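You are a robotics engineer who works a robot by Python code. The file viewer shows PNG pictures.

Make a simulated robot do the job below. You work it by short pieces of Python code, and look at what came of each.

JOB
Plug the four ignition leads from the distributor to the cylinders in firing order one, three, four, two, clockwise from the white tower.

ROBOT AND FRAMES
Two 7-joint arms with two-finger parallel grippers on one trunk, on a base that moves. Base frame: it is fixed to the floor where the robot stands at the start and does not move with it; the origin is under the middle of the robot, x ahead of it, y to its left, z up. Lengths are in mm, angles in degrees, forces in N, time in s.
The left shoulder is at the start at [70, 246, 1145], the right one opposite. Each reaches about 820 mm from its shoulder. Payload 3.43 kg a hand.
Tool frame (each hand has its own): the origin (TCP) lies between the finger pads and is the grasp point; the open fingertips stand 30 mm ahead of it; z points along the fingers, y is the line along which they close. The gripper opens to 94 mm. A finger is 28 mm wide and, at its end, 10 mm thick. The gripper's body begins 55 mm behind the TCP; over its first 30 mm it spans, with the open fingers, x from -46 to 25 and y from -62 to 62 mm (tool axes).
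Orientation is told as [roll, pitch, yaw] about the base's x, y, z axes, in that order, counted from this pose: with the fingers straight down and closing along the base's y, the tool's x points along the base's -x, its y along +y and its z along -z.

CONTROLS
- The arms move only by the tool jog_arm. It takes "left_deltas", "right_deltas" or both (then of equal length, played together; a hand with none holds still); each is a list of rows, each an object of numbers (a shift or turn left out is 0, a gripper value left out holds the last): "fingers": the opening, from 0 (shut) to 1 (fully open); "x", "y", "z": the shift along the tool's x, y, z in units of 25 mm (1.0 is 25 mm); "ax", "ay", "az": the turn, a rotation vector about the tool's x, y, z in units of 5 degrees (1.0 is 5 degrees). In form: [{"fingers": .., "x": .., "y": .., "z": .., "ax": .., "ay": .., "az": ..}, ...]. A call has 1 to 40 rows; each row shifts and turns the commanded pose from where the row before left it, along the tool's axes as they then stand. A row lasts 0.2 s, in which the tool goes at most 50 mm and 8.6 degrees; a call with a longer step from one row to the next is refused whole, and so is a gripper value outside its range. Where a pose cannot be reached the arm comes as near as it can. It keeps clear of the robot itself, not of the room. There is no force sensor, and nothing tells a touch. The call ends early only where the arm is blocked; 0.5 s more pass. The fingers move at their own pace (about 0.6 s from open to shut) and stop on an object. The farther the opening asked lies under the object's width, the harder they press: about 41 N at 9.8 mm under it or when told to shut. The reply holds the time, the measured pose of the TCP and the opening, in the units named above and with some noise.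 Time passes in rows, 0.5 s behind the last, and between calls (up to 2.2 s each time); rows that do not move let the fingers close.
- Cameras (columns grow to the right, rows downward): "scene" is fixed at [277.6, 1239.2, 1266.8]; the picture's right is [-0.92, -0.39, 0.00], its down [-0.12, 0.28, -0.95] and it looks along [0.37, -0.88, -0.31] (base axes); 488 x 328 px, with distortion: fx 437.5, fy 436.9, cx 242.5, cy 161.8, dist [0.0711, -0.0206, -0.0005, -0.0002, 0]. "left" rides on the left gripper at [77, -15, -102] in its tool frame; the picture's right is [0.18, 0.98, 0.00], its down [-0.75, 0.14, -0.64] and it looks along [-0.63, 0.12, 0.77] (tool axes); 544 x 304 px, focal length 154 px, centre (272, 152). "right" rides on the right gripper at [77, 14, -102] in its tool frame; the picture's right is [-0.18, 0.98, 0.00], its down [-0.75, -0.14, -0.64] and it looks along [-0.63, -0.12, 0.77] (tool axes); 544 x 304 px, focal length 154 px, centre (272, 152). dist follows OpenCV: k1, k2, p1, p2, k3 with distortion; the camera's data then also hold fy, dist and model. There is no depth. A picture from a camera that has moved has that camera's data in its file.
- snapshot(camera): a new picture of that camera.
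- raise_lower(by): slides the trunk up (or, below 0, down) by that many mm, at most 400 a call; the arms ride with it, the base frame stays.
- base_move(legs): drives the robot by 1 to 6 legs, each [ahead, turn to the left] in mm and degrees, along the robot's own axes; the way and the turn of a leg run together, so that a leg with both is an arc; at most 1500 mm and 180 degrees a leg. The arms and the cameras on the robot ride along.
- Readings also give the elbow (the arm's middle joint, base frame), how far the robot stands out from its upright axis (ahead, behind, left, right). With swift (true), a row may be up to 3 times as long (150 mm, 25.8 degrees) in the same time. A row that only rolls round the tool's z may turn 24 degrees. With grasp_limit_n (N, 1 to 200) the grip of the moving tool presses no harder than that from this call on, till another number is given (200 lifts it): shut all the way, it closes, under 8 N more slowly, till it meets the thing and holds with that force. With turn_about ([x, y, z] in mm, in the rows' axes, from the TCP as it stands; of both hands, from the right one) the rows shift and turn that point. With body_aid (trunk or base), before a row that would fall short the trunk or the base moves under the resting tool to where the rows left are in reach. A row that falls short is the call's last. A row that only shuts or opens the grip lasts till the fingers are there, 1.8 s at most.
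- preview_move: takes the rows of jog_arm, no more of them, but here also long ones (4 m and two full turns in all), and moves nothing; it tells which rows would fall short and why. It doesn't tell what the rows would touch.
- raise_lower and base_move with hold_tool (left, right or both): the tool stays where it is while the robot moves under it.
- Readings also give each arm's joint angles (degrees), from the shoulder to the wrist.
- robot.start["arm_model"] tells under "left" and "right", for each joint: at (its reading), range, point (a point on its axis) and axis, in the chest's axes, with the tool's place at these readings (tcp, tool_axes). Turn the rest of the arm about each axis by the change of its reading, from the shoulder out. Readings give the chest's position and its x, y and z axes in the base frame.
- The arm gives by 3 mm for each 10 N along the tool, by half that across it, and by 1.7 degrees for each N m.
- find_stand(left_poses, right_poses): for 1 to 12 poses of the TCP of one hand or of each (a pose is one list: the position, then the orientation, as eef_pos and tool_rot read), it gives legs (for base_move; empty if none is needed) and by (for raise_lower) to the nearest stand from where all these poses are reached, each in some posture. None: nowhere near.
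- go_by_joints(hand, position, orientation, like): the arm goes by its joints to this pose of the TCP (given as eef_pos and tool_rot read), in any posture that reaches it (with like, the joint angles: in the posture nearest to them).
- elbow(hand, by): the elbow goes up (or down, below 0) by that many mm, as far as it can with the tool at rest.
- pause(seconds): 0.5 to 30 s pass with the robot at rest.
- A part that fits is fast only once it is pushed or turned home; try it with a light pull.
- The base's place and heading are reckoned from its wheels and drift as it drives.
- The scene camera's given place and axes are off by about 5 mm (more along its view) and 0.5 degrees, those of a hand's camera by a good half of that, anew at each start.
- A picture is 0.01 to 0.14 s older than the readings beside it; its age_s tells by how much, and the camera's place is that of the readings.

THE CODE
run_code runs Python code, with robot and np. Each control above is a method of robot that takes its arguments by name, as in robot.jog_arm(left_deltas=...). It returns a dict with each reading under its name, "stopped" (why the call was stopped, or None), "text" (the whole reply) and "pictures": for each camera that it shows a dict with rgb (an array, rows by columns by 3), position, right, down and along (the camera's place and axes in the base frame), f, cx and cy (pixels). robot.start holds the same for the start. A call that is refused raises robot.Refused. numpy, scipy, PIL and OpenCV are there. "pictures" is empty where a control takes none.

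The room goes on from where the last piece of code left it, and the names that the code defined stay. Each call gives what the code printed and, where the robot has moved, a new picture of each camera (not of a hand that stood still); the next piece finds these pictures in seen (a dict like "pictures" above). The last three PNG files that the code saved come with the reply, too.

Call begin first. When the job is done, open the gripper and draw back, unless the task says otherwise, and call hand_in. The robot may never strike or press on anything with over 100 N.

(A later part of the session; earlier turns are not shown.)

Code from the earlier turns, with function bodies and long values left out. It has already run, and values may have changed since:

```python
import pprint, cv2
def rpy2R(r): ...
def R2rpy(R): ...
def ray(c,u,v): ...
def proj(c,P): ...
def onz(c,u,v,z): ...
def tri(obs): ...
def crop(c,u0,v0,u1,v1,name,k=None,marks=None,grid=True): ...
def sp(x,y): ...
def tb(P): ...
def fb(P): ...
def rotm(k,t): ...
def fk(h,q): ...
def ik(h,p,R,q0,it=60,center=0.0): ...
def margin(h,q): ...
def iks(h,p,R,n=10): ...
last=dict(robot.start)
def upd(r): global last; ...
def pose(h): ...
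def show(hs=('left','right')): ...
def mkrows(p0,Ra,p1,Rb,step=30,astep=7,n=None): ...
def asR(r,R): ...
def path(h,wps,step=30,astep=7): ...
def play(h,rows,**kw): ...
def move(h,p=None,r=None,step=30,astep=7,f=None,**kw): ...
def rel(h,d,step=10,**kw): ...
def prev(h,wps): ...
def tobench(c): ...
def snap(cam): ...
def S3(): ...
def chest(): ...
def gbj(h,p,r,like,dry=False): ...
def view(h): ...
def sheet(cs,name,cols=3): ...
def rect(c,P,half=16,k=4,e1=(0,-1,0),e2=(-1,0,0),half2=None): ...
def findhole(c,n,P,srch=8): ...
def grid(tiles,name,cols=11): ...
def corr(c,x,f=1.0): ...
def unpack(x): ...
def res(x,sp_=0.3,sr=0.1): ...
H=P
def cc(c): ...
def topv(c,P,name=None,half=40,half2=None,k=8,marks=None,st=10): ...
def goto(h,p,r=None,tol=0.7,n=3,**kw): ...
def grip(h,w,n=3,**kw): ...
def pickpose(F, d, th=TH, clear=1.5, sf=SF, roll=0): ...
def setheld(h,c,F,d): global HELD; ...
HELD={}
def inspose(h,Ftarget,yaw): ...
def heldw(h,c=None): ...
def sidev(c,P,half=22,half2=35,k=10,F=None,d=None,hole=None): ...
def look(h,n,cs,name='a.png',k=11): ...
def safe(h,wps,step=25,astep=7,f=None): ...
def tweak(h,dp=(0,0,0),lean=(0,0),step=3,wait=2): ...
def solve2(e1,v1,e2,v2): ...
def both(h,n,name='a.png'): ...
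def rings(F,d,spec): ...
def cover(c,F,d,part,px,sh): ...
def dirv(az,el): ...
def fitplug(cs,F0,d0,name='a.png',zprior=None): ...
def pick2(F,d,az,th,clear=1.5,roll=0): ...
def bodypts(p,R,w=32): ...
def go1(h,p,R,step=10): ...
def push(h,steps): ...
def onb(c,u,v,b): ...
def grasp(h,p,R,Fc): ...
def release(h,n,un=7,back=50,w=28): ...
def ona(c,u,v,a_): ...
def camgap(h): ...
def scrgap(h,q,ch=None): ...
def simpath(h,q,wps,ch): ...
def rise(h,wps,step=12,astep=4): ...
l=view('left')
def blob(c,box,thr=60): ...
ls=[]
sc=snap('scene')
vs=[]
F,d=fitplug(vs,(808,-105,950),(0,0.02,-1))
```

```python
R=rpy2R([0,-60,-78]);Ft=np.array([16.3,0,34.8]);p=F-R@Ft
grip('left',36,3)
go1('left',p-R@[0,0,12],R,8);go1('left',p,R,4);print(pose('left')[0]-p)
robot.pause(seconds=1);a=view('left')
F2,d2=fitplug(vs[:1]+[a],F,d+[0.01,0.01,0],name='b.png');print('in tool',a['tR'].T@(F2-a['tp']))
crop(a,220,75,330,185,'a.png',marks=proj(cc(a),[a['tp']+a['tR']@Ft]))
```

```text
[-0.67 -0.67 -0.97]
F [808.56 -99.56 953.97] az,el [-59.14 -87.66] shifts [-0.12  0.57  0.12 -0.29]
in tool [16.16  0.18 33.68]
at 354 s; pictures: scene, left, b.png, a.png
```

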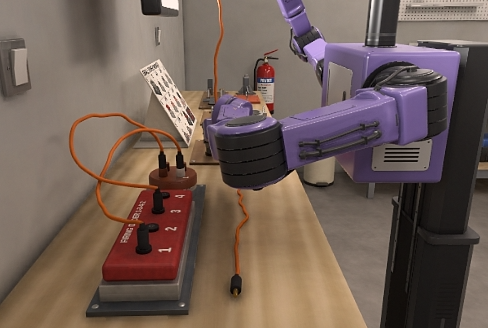

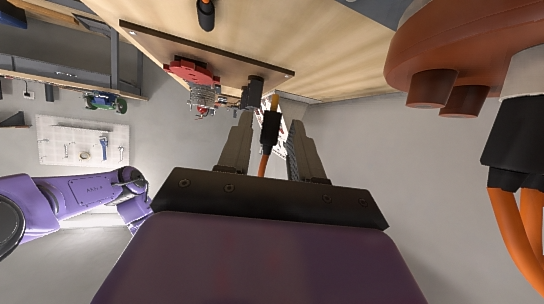

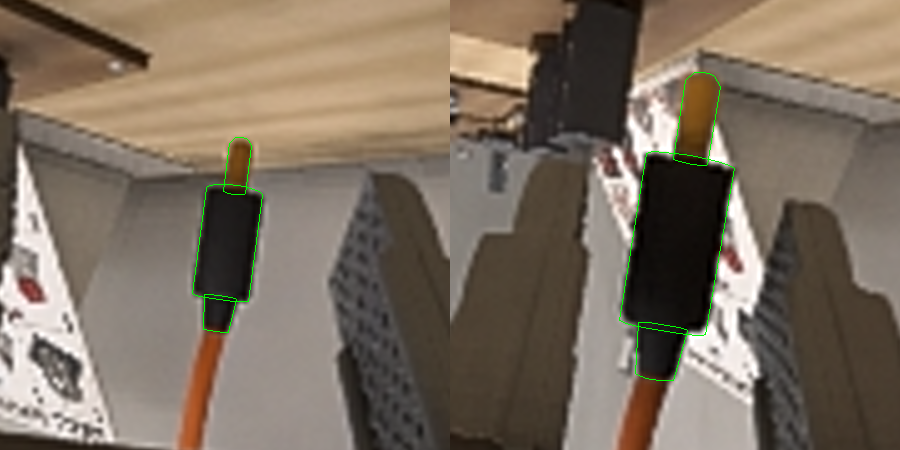

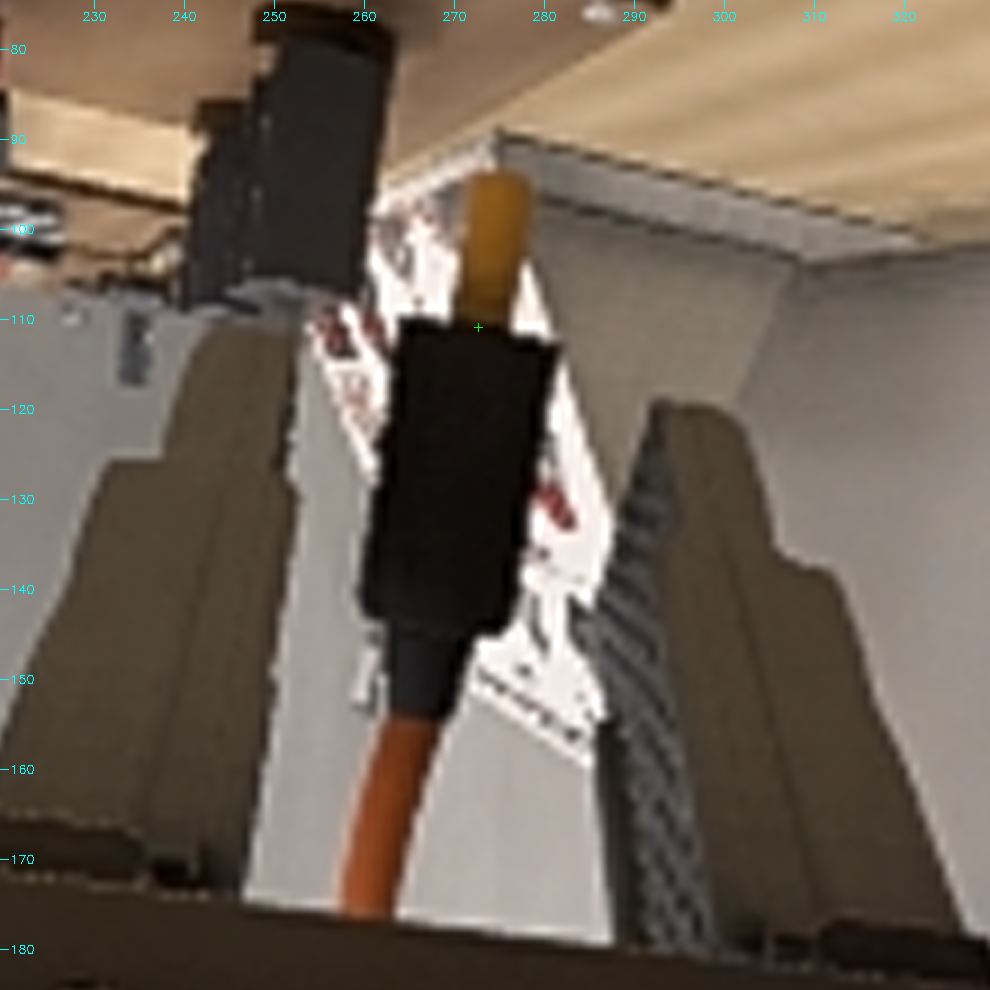

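```python
grip('left',0,4);b=view('left');show(['left'])
crop(b,220,75,330,185,'a.png',marks=proj(cc(b),[b['tp']+b['tR']@Ft]))
HELD['left']=(np.array([16.2,0,34.0]),np.array([0.866,0,0.5]))
if last['left_grip_width']>13:
    ok=rise('right',[((760,-260,1300),(0,-60,75))],step=10)
    ok=ok and safe('left',[((795,0,1000),(0,-58,-70))],step=10,astep=3)
    ok=ok and rise('right',[((800,-280,1180),(0,-60,85))],step=10)
show()
```

```text
left [804.3 -78.1 984.5] [  0.  -60.3 -77.8] grip 15.7 q [81, 28, 87, 119, -115, -35, 37] elb [ 750.  417. 1097.]
chest [ 413.7   61.8 1141.8] hd 0.1 t 355.5
sim end [ 129.   93.   98.  108.    5. -109.    0.] min gap 112
gap now 112
sim end [ 118.   97.   86.  107.    5. -108.  -27.] min gap 70
gap now 67
left [ 795.7   -1.9 1001.6] [  0.5 -57.6 -70.5] grip 15.6 q [81, 43, 89, 134, -117, -43, 46] elb [ 712.  484. 1110.]
right [ 801.2 -279.1 1180.9] [ -0.3 -59.9  85.5] grip 16.7 q [139, 97, 66, 107, 3, -109, -25] elb [ 486. -473. 1130.]
chest [ 414.7   61.9 1145.7] hd 0.1 t 363.4
at 363 s; pictures: scene, right, left, a.png
```

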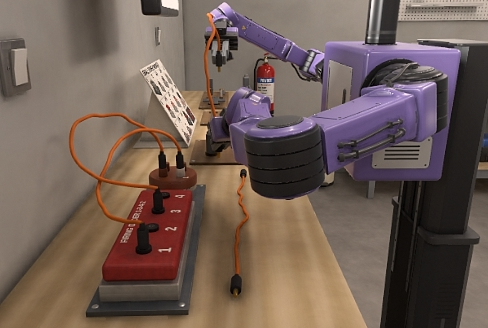

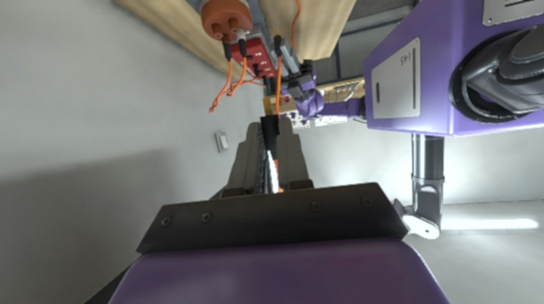

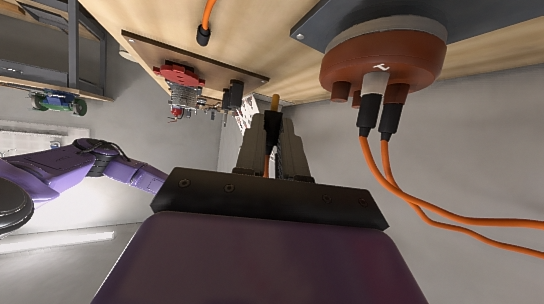

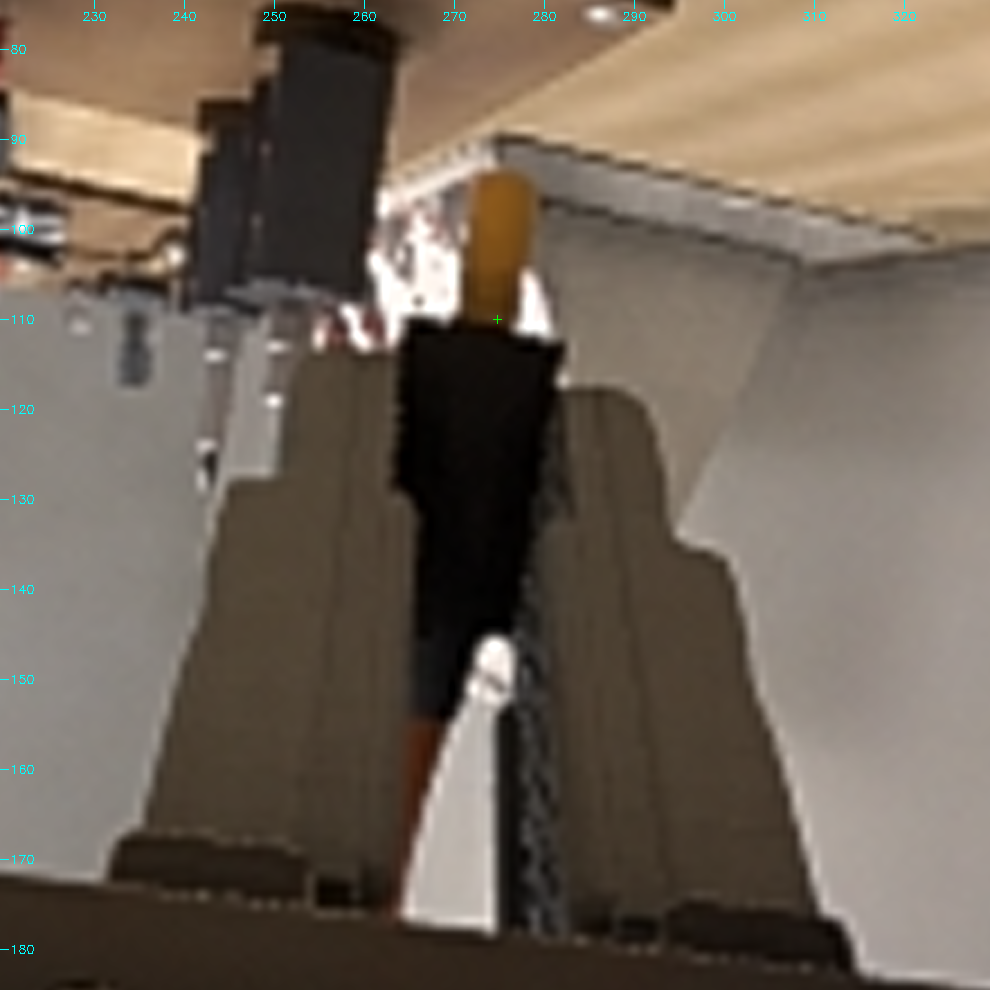

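```python
p1,R1=inspose('right',H['t4']+[0,0,42],85)
ok=safe('left',[((802,-50,1000),(0,-55,-68))],step=10,astep=3)
ok=ok and rise('right',[((850,-230,1080),(0,-60,85)),((925,-130,1030),R1),(p1,R1)],step=12)
show()
```

```text
sim end [104.  58.  66. 103. -13. -50. -63.] min gap 55
gap now 107
left [802.7 -49.  999.9] [  0.  -55.2 -67.9] grip 15.6 q [82, 31, 89, 126, -118, -50, 55] elb [ 745.  431. 1111.]
right [ 932.5  -53.5 1008.3] [ -0.3 -59.8  85.2] grip 16.7 q [111, 56, 58, 103, -6, -48, -69] elb [ 661. -411. 1196.]
chest [ 413.3   61.2 1147.5] hd 0.1 t 371.3
at 372 s; pictures: scene, right, left
```

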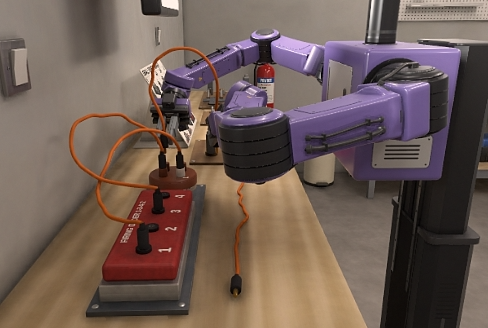

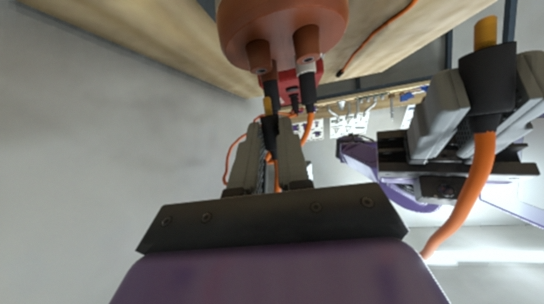

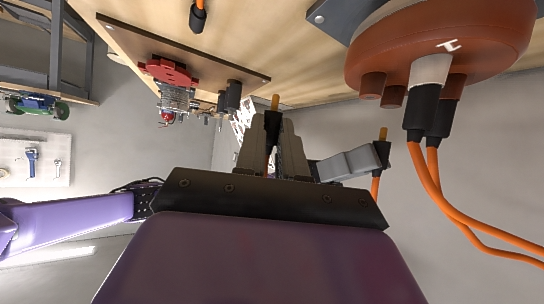

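```python
p1,R1=inspose('right',H['t4']+[0,0,24],85);go1('right',p1,R1,6);robot.pause(seconds=0.5)
a,b=both('right','t4')
```

```text
tip-hole [-0.73 -1.4   7.61] d [-0.    0.01 -1.  ]
right [931.8 -55.1 991.4] [  0.  -60.5  85. ] 16.7
at 378 s; pictures: scene, right, a.png
```

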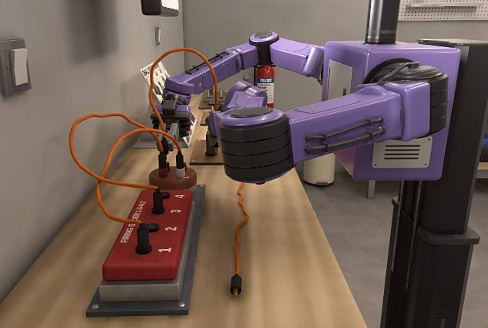

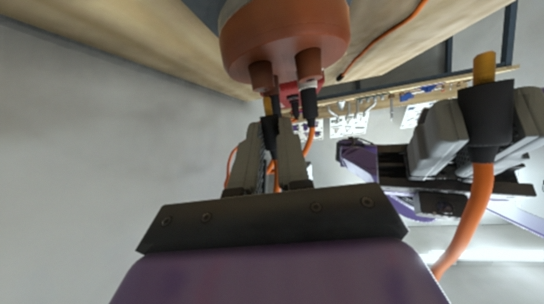

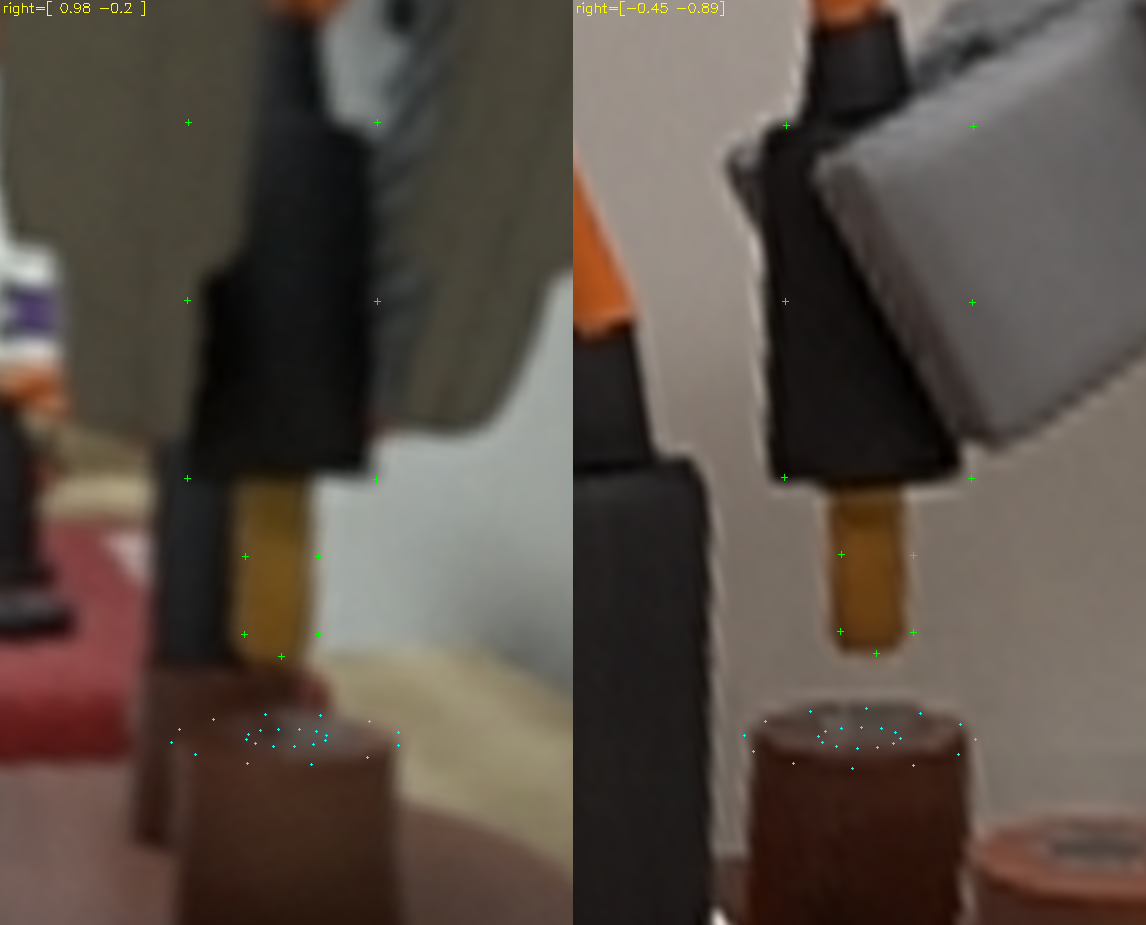

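```python
e1,e2=(0.98,-0.2),(-0.45,-0.89)
dl=solve2(e1,-1.7,e2,0.95);L=solve2(e1,-0.6,e2,1.4)
tweak('right',(-dl[0],-dl[1],-4),lean=L,wait=4)
a,b=both('right','t4')
```

```text
tip-hole [0.55 0.07 4.59] d [ 0.01  0.03 -1.  ]
right [932.5 -54.5 987.9] [ -1.2 -61.6  86. ] 16.7
at 383 s; pictures: scene, right, a.png
```

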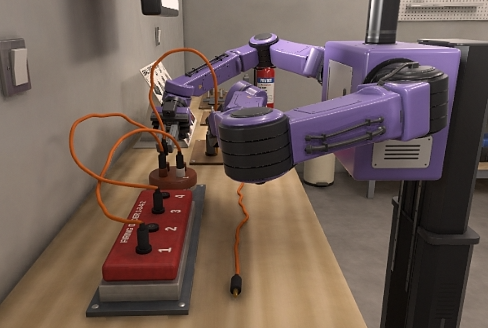

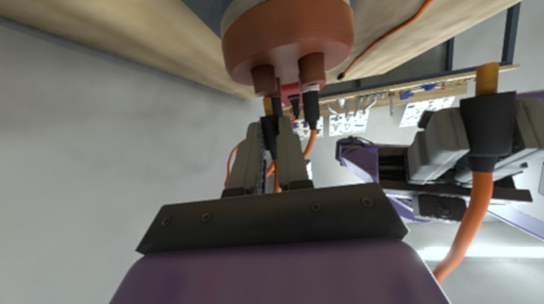

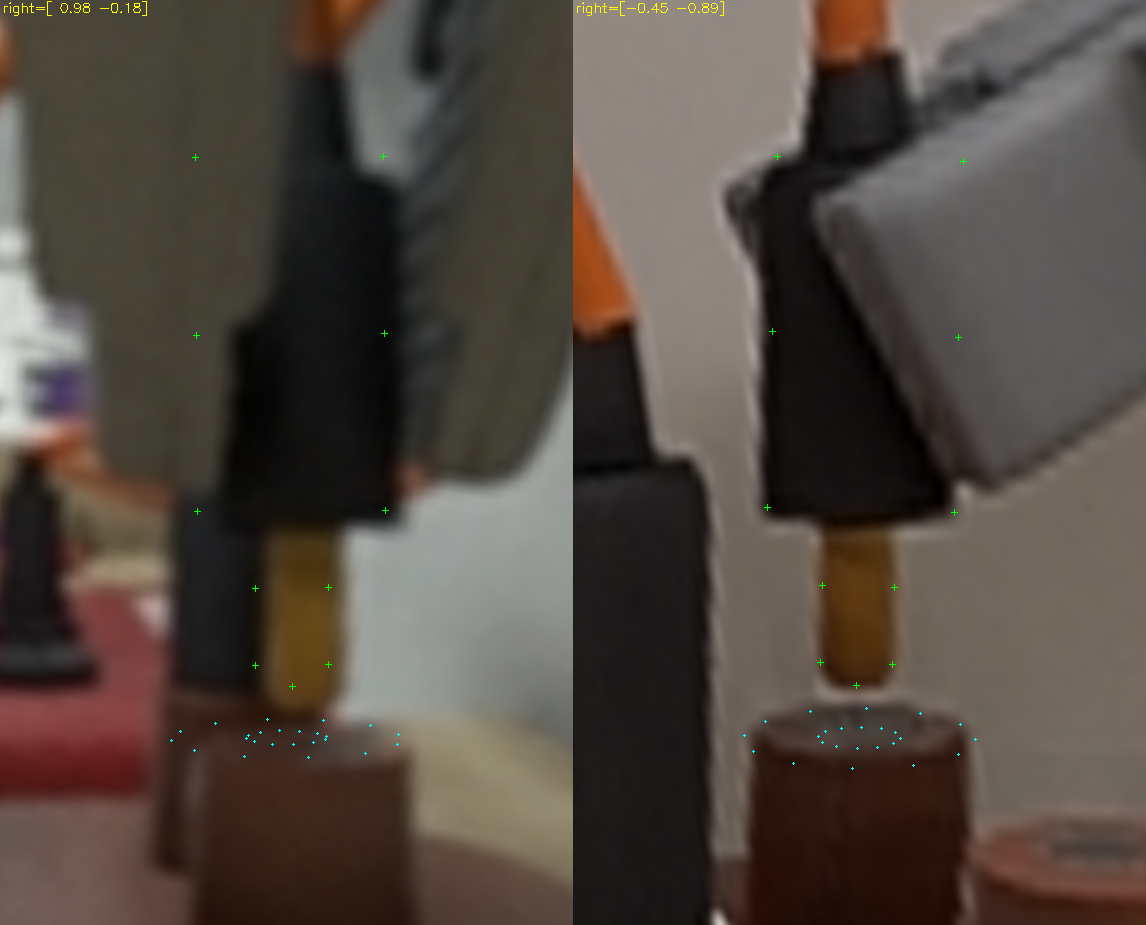

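```python
tweak('right',(0,-0.1,-8),step=1.5)
a,b=both('right','t4')
```

```text
tip-hole [ 0.15  0.86 -2.26] d [ 0.01  0.03 -1.  ]
right [932.2 -53.8 981. ] [ -1.1 -61.7  86. ] 16.7
at 387 s; pictures: scene, right, a.png
```

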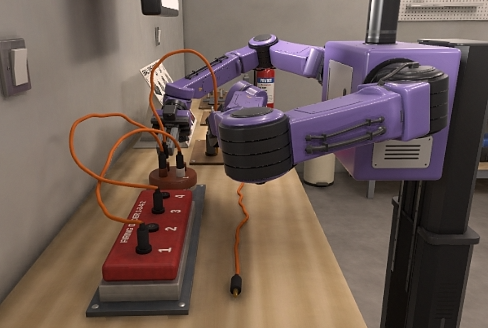

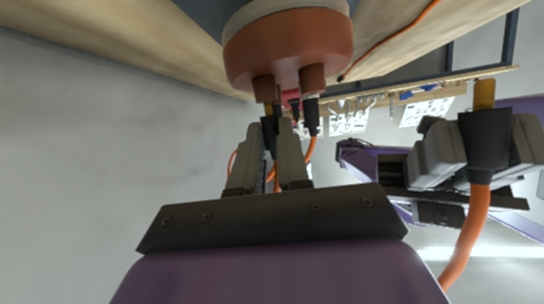

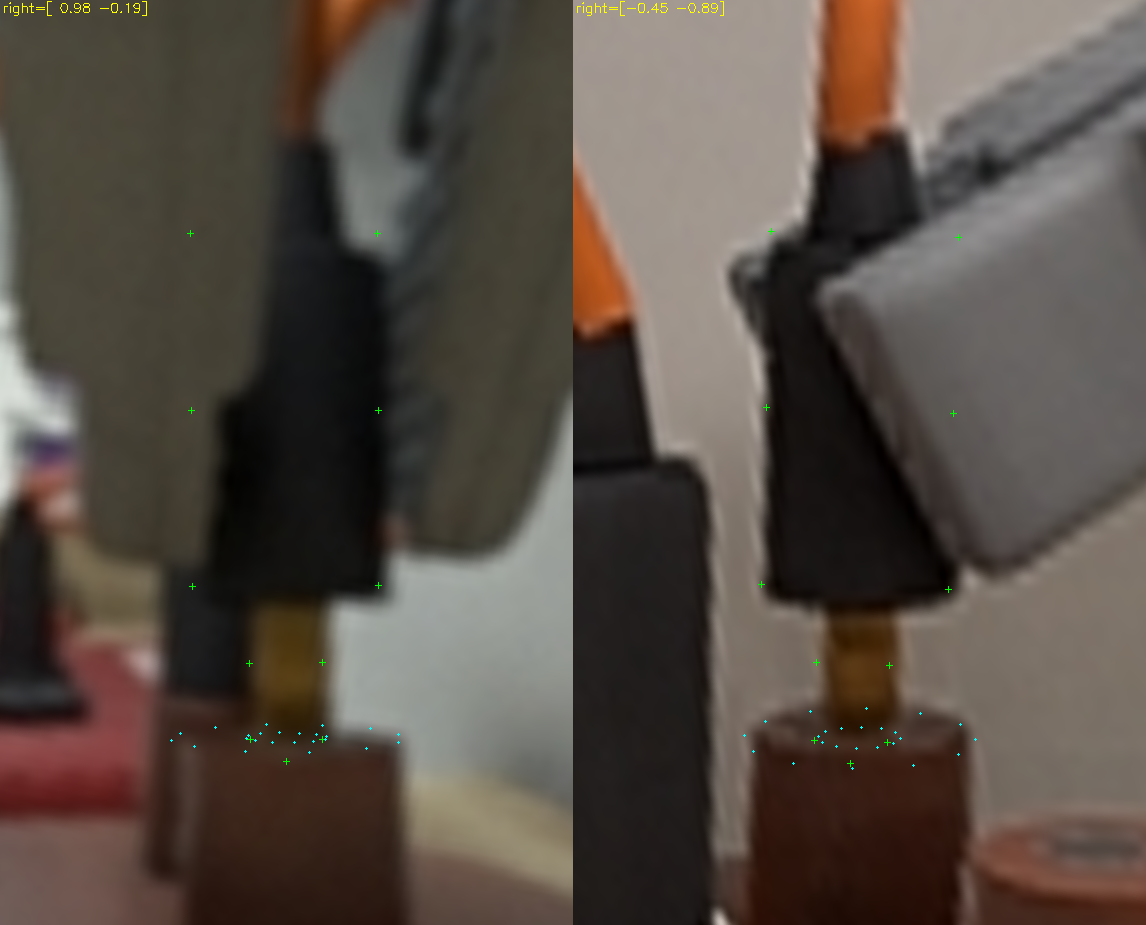

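```python
push('right',[6,6,4,2,1.5])
a,b=both('right','t4')
```

```text
6 [932.3 -54.7 976.3] [ -1.3 -61.7  86.2]
6 [931.  -55.  972.4] [ -1.4 -62.2  86.2]
4 [931.9 -55.4 969.5] [ -1.3 -62.2  86.3]
2 [931.8 -54.9 966.9] [ -1.5 -62.1  86.4]
1.5 [931.7 -55.  966.9] [ -1.5 -62.3  86.3]
tip-hole [ -0.11   0.1  -16.09] d [ 0.01  0.04 -1.  ]
right [931.7 -55.  966.9] [ -1.5 -62.3  86.3] 16.7
at 392 s; pictures: scene, right, a.png
```

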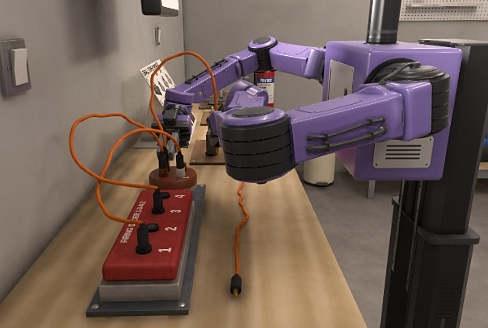

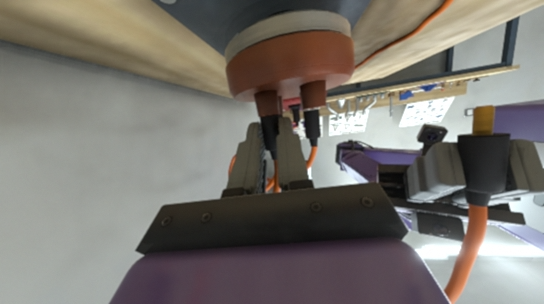

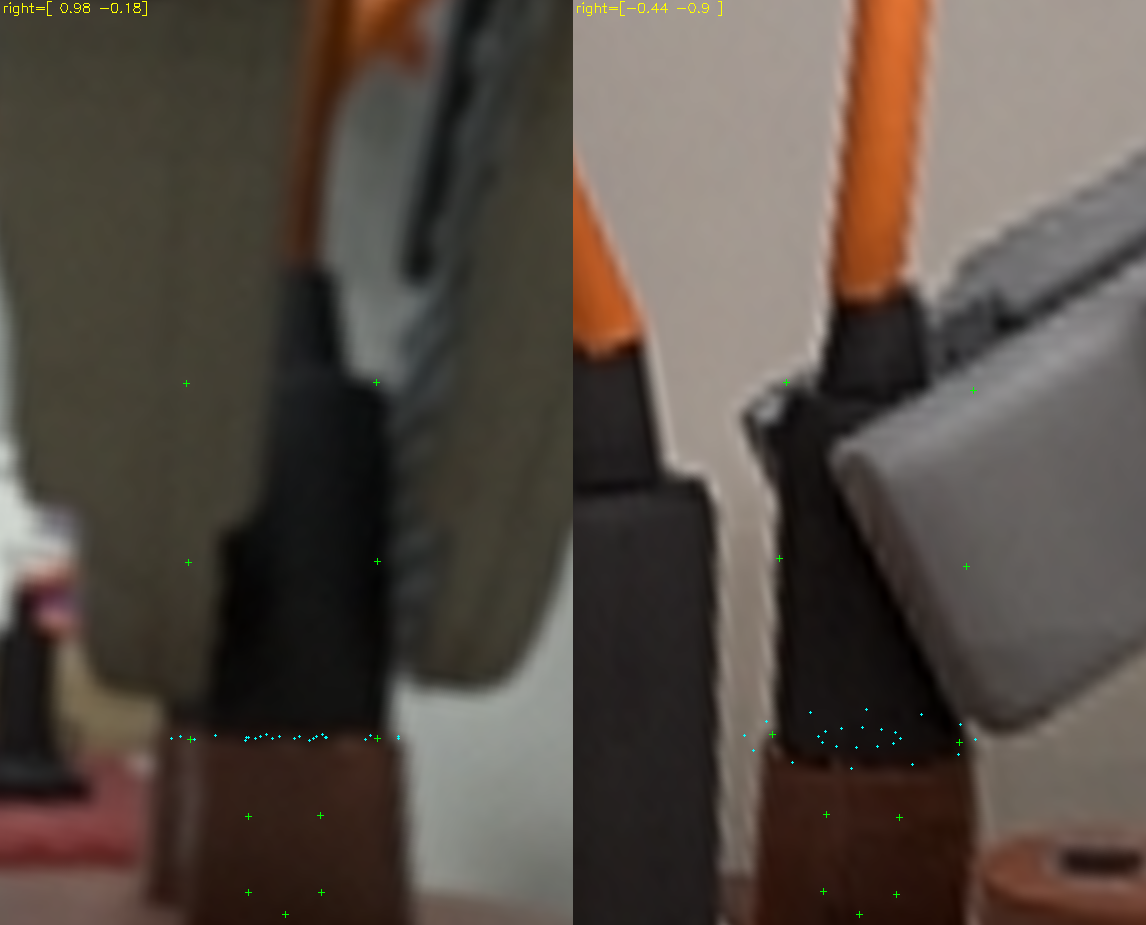

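```python
a,b=release('right','t4',un=6.6,back=60)
p1,R1=inspose('left',H['c4']+[0,0,42],-25);print(p1)
ok=safe('left',[((810,60,1005),(0,-52,-62)),((850,140,1005),(0,-55,-45)),(p1,R1)],step=12,astep=4)
show()
```

```text
-5.8999999999999995 [932.  -54.8 967. ] [ -1.2 -62.   86.1]
-2 [932.1 -54.6 967.1] [ -0.8 -61.7  85.8]
1.3 [932.1 -54.6 967.1] [ -1.1 -61.7  85.8]
tip-hole [ -4.87 -52.81  11.08] d [ 0.01  0.03 -1.  ]
right [ 927.1 -107.5  994.3] [ -1.2 -61.8  86. ] 28.4
[896.14 155.53 999.17]
left [896.3 154.6 998.6] [ -0.3 -59.9 -24.5] grip 15.5 q [76, 60, 92, 138, -138, -68, 89] elb [ 648.  543. 1109.]
right [ 927.5 -107.5  994.7] [ -1.1 -61.8  86. ] grip 28.4 q [108, 64, 58, 101, -3, -55, -73] elb [ 632. -435. 1180.]
chest [ 412.9   61.6 1147.3] hd 0.1 t 402.5
at 402 s; pictures: scene, right, left, a.png
```

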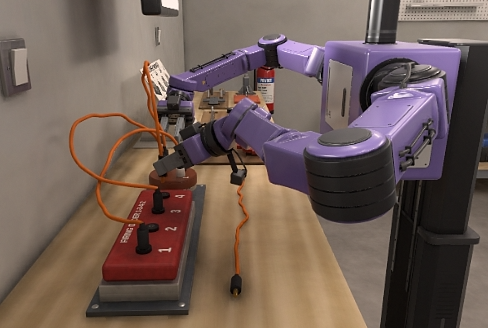

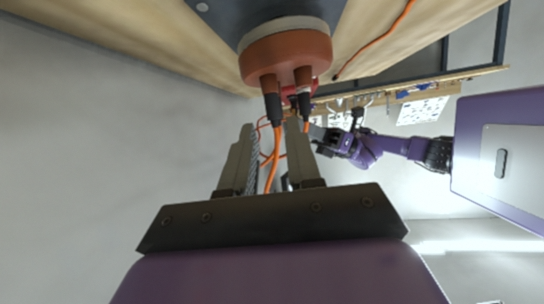

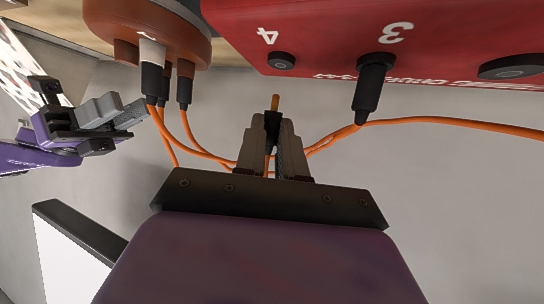

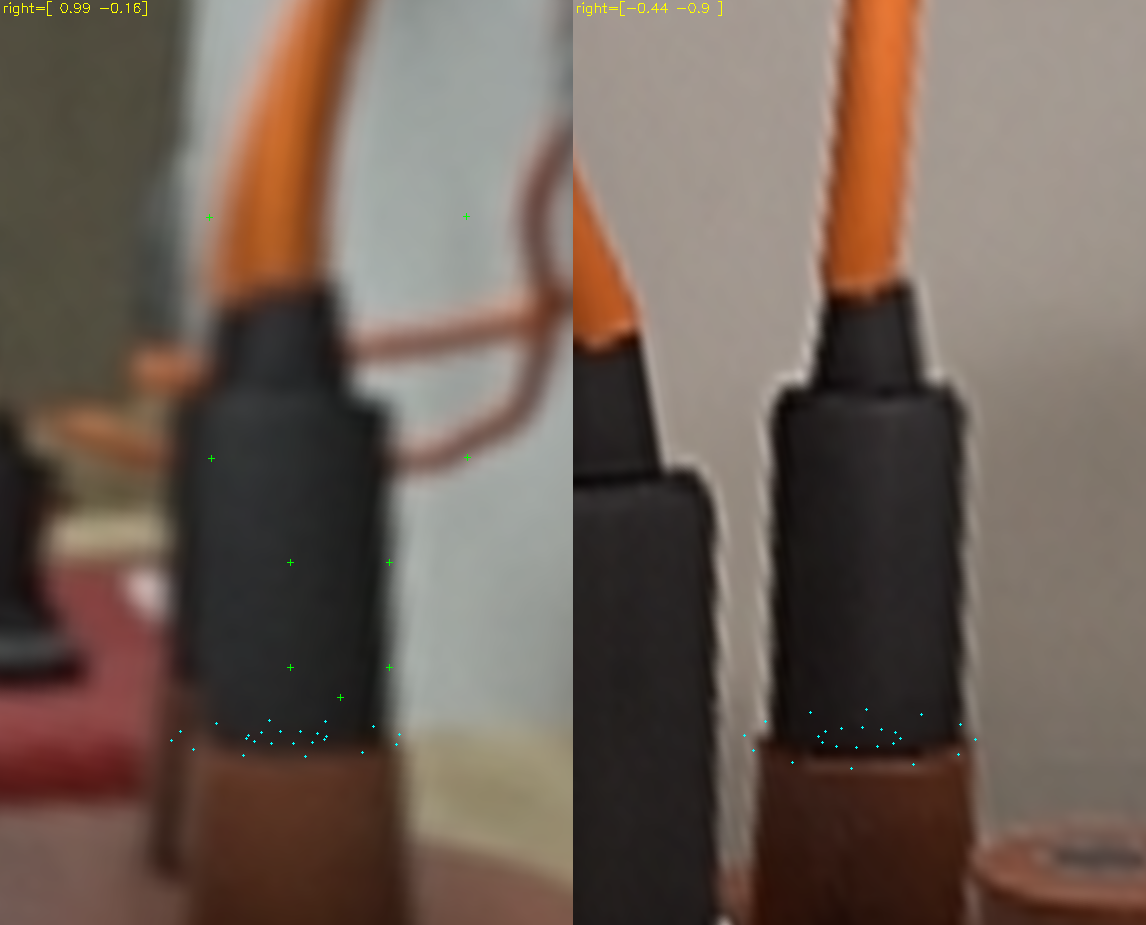

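```python
grip('right',0,2)
ok=rise('right',[((820,-115,1010),(0,-48,86)),((815,0,995),(0,-42,86)),((820,72,988),(0,-42,86))],step=15)
if ok:
    p1,R1=inspose('left',H['c4']+[0,0,23],-25);go1('left',p1,R1,6);robot.pause(seconds=0.5)
    a,b=both('left','c4')
```

```text
sim end [109.  43.  68. 123. -61. -40.  -7.] min gap 109
gap now 118
tip-hole [ 0.87 -0.19  7.19] d [-0. -0. -1.]
left [897.2 155.6 980.4] [ -0.4 -59.9 -25.1] 15.4
at 410 s; pictures: scene, right, left, a.png
```

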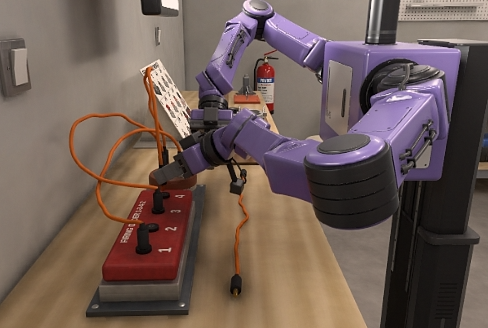

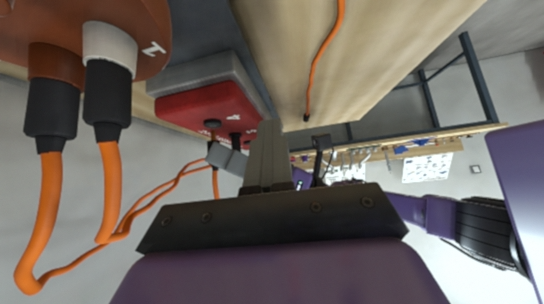

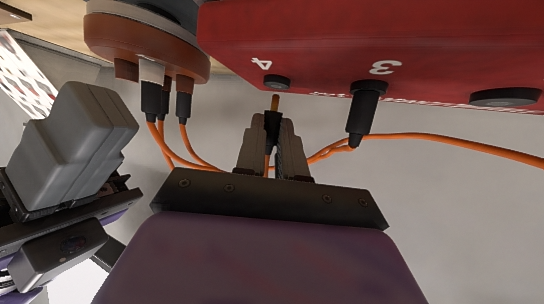

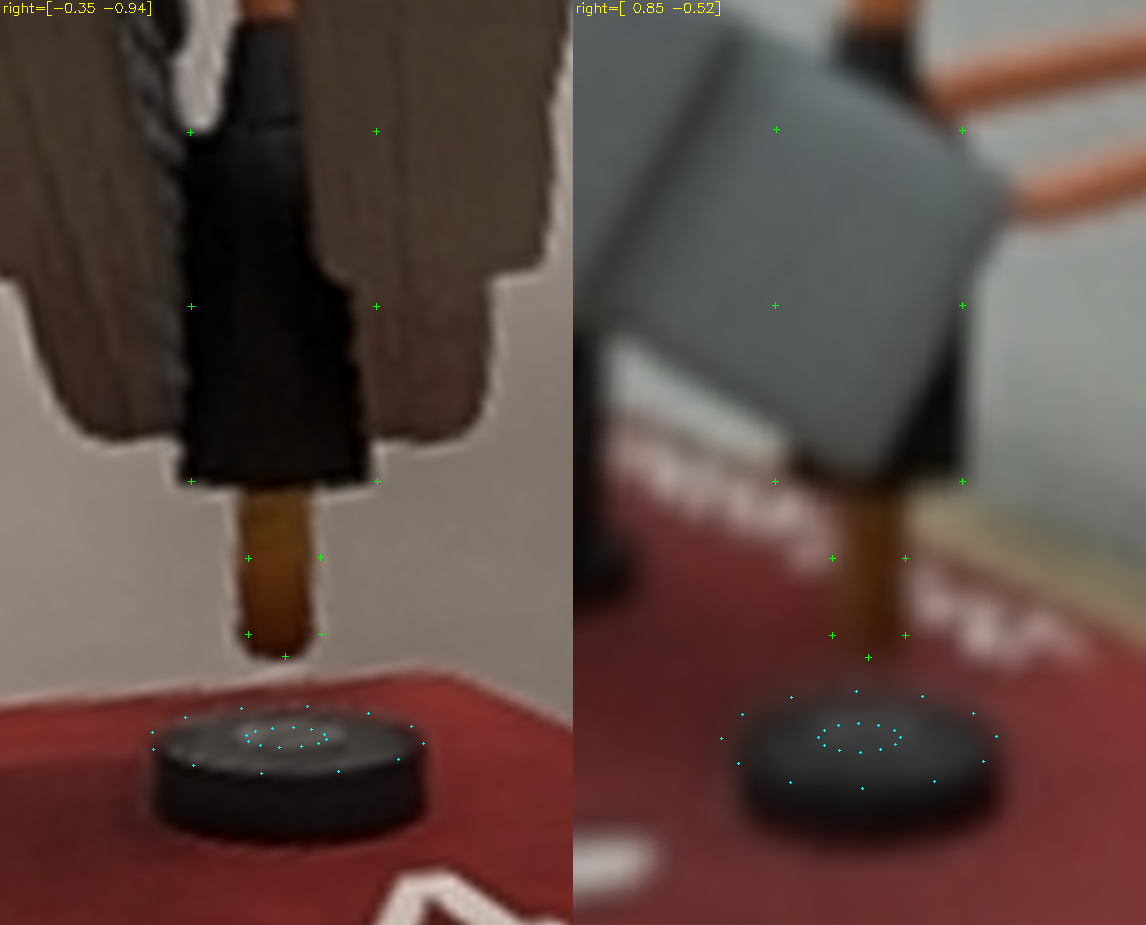

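```python
e1,e2=(-0.35,-0.94),(0.85,-0.52)
dl=solve2(e1,-1.4,e2,0.3);L=solve2(e1,0,e2,-0.6)
tweak('left',(-dl[0],-dl[1],-4),lean=L,wait=4)
a,b=both('left','c4')
```

```text
tip-hole [-1.04 -0.91  1.65] d [ 0.01 -0.   -1.  ]
left [894.7 154.9 974.6] [  0.1 -60.6 -25.4] 15.4
at 411 s; pictures: scene, left, a.png
```

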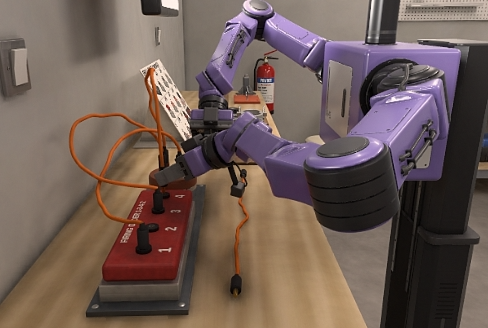

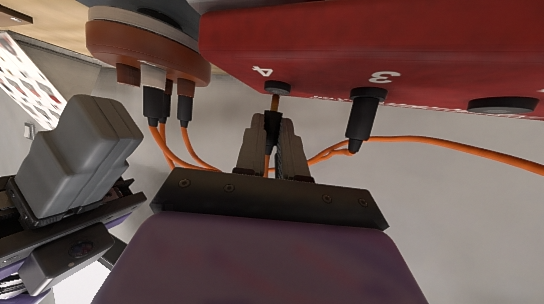

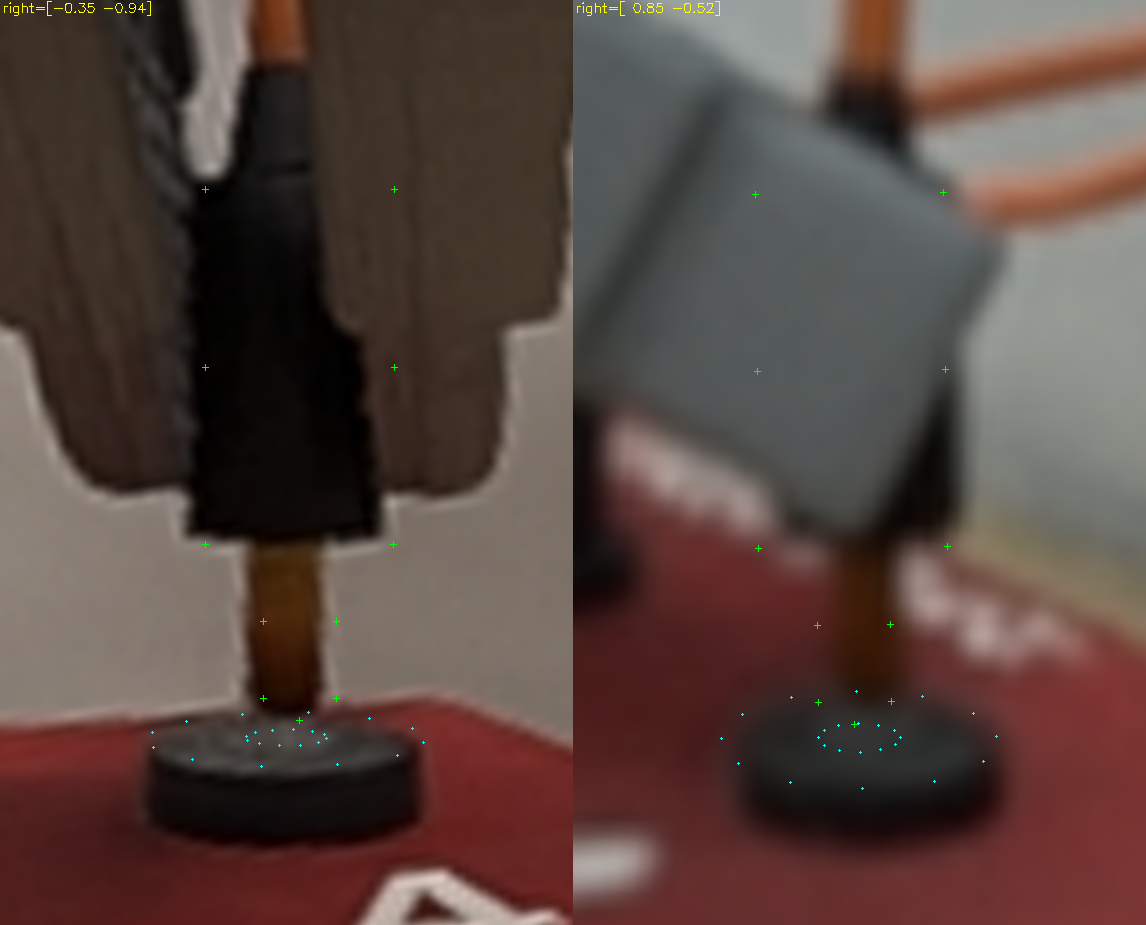

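```python
tweak('left',(0.1,0,-7.5),step=1.5)
a,b=both('left','c4')
```

```text
tip-hole [-0.42 -1.16 -5.17] d [ 0.01 -0.   -1.  ]
left [895.1 154.7 967.7] [  0.2 -60.8 -25.5] 15.4
at 413 s; pictures: scene, left, a.png
```

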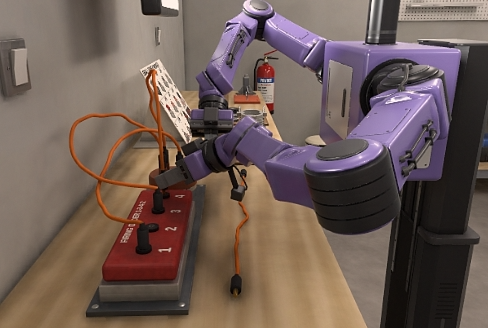

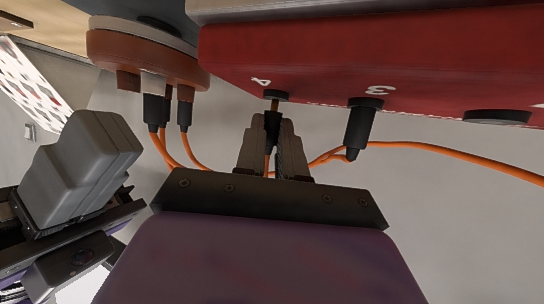

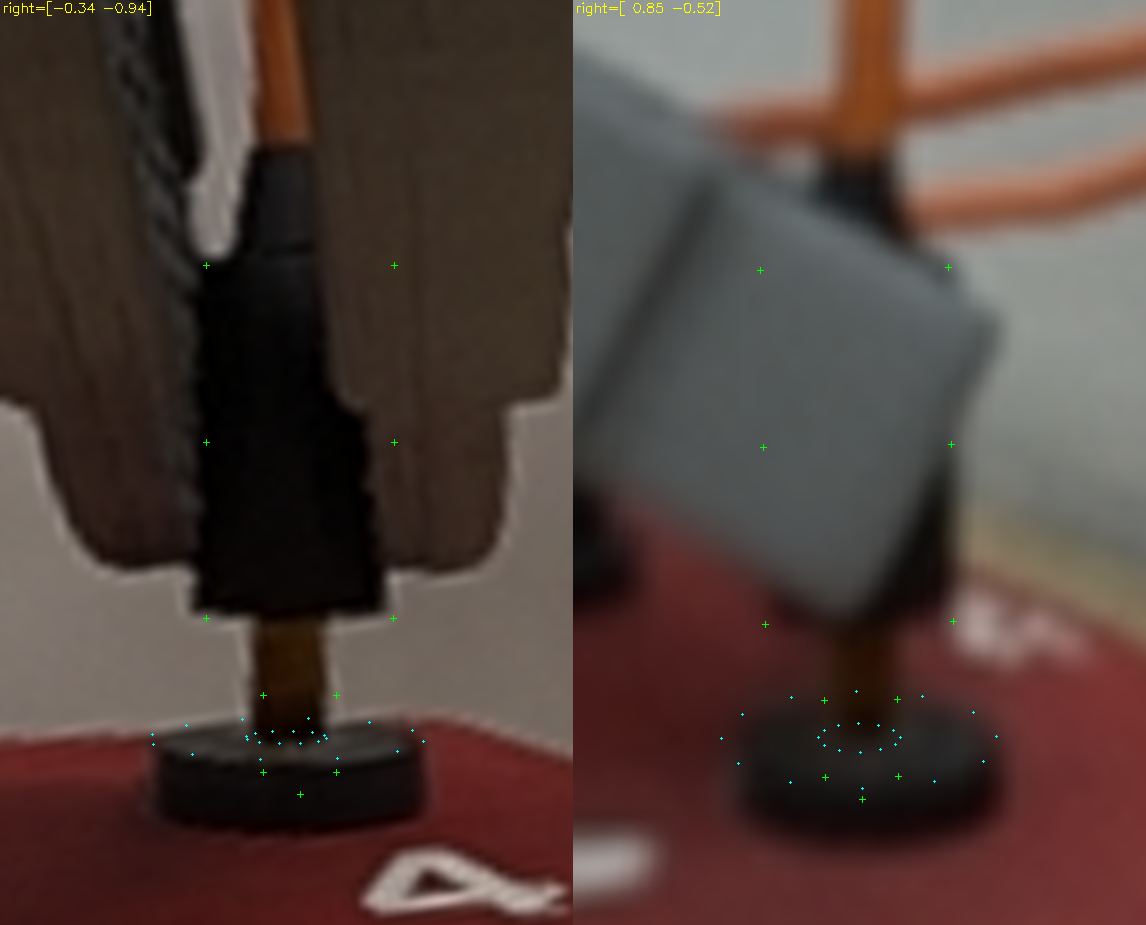

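```python
push('left',[6,6,4,2,1.5])
a,b=both('left','c4')
```

```text
6 [894.3 156.4 963. ] [  0.3 -60.9 -25.6]
6 [894.7 154.4 960.2] [  0.6 -61.5 -25.8]
4 [894.5 155.2 957. ] [  0.6 -61.5 -25.8]
2 [893.7 155.9 955.9] [  0.6 -61.5 -25.8]
1.5 [893.7 155.9 955.8] [  0.8 -61.8 -25.9]
tip-hole [ -0.99  -0.04 -16.68] d [ 0.03 -0.01 -1.  ]
left [893.7 155.9 955.8] [  0.8 -61.8 -25.9] 15.4
at 418 s; pictures: scene, left, a.png
```

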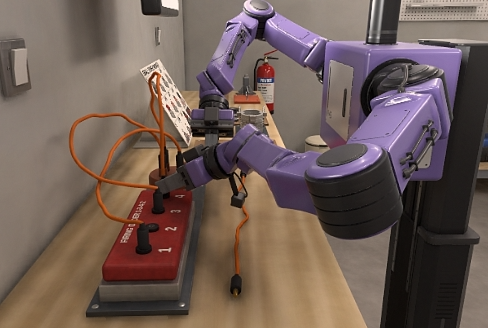

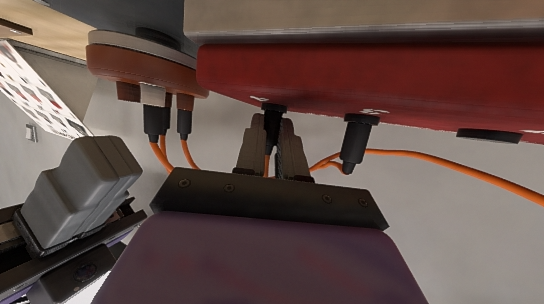

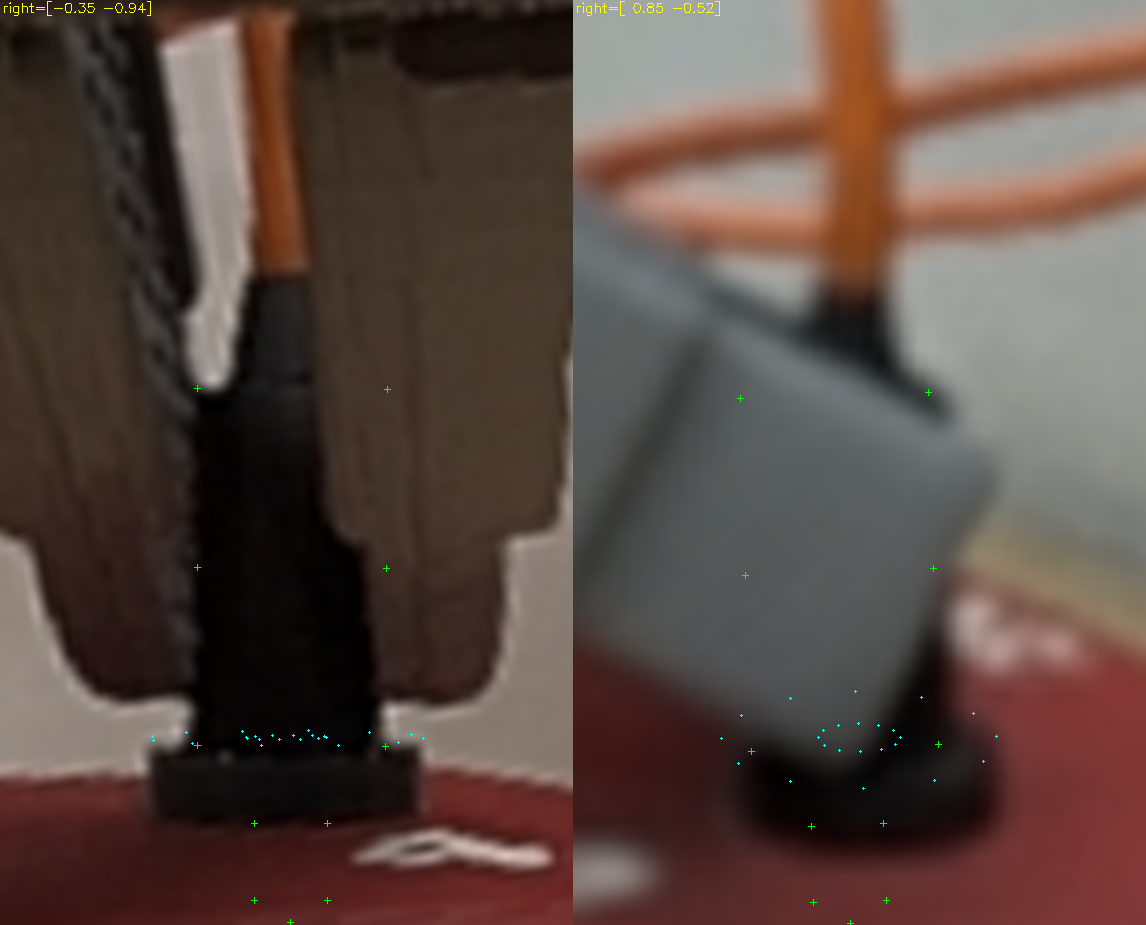

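```python
a,b=release('left','c4',un=7.3,back=40)
vs=[]
ok=rise('right',[((812,-20,1000),(0,-40,86)),((790,-120,1010),(0,-5,88)),((760,-160,980),(0,20,90))],step=15)
ok=ok and safe('left',[((850,195,1010),(0,-45,-40)),((810,200,1020),(0,-25,-60))],step=15,astep=4,f=0)
grip('right',34,3);vs.append(view('right'));show()
topv(cc(vs[0]),(740,-175,859),'b.png',half=60,half2=45,k=8)
```

```text
-6.6 [894.1 155.8 956. ] [  0.4 -61.  -25.4]
-2 [895.4 154.3 956.2] [  0.2 -60.7 -25.4]
1.3 [895.4 154.3 956.2] [  0.3 -60.7 -25.4]
tip-hole [-30.29  12.35  -0.11] d [ 0.01 -0.   -1.  ]
left [865.3 168.1 972.8] [  0.3 -60.7 -25.5] 28.4
sim end [ 130.   51.   54.  136.  -45. -110.   21.] min gap 87
gap now 132
left [ 811.5  200.9 1020.7] [ -0.2 -25.1 -59.9] grip 0.0 q [98, 69, 92, 136, -61, -82, 31] elb [ 612.  570. 1165.]
right [ 760.7 -161.1  980.3] [ 0.3 20.3 90.2] grip 34.2 q [153, 31, 32, 136, -42, -81, 1] elb [ 621. -325. 1363.]
chest [ 415.3   62.  1144.2] hd 0.1 t 432.7
at 433 s; pictures: scene, right, left, a.png, b.png
```

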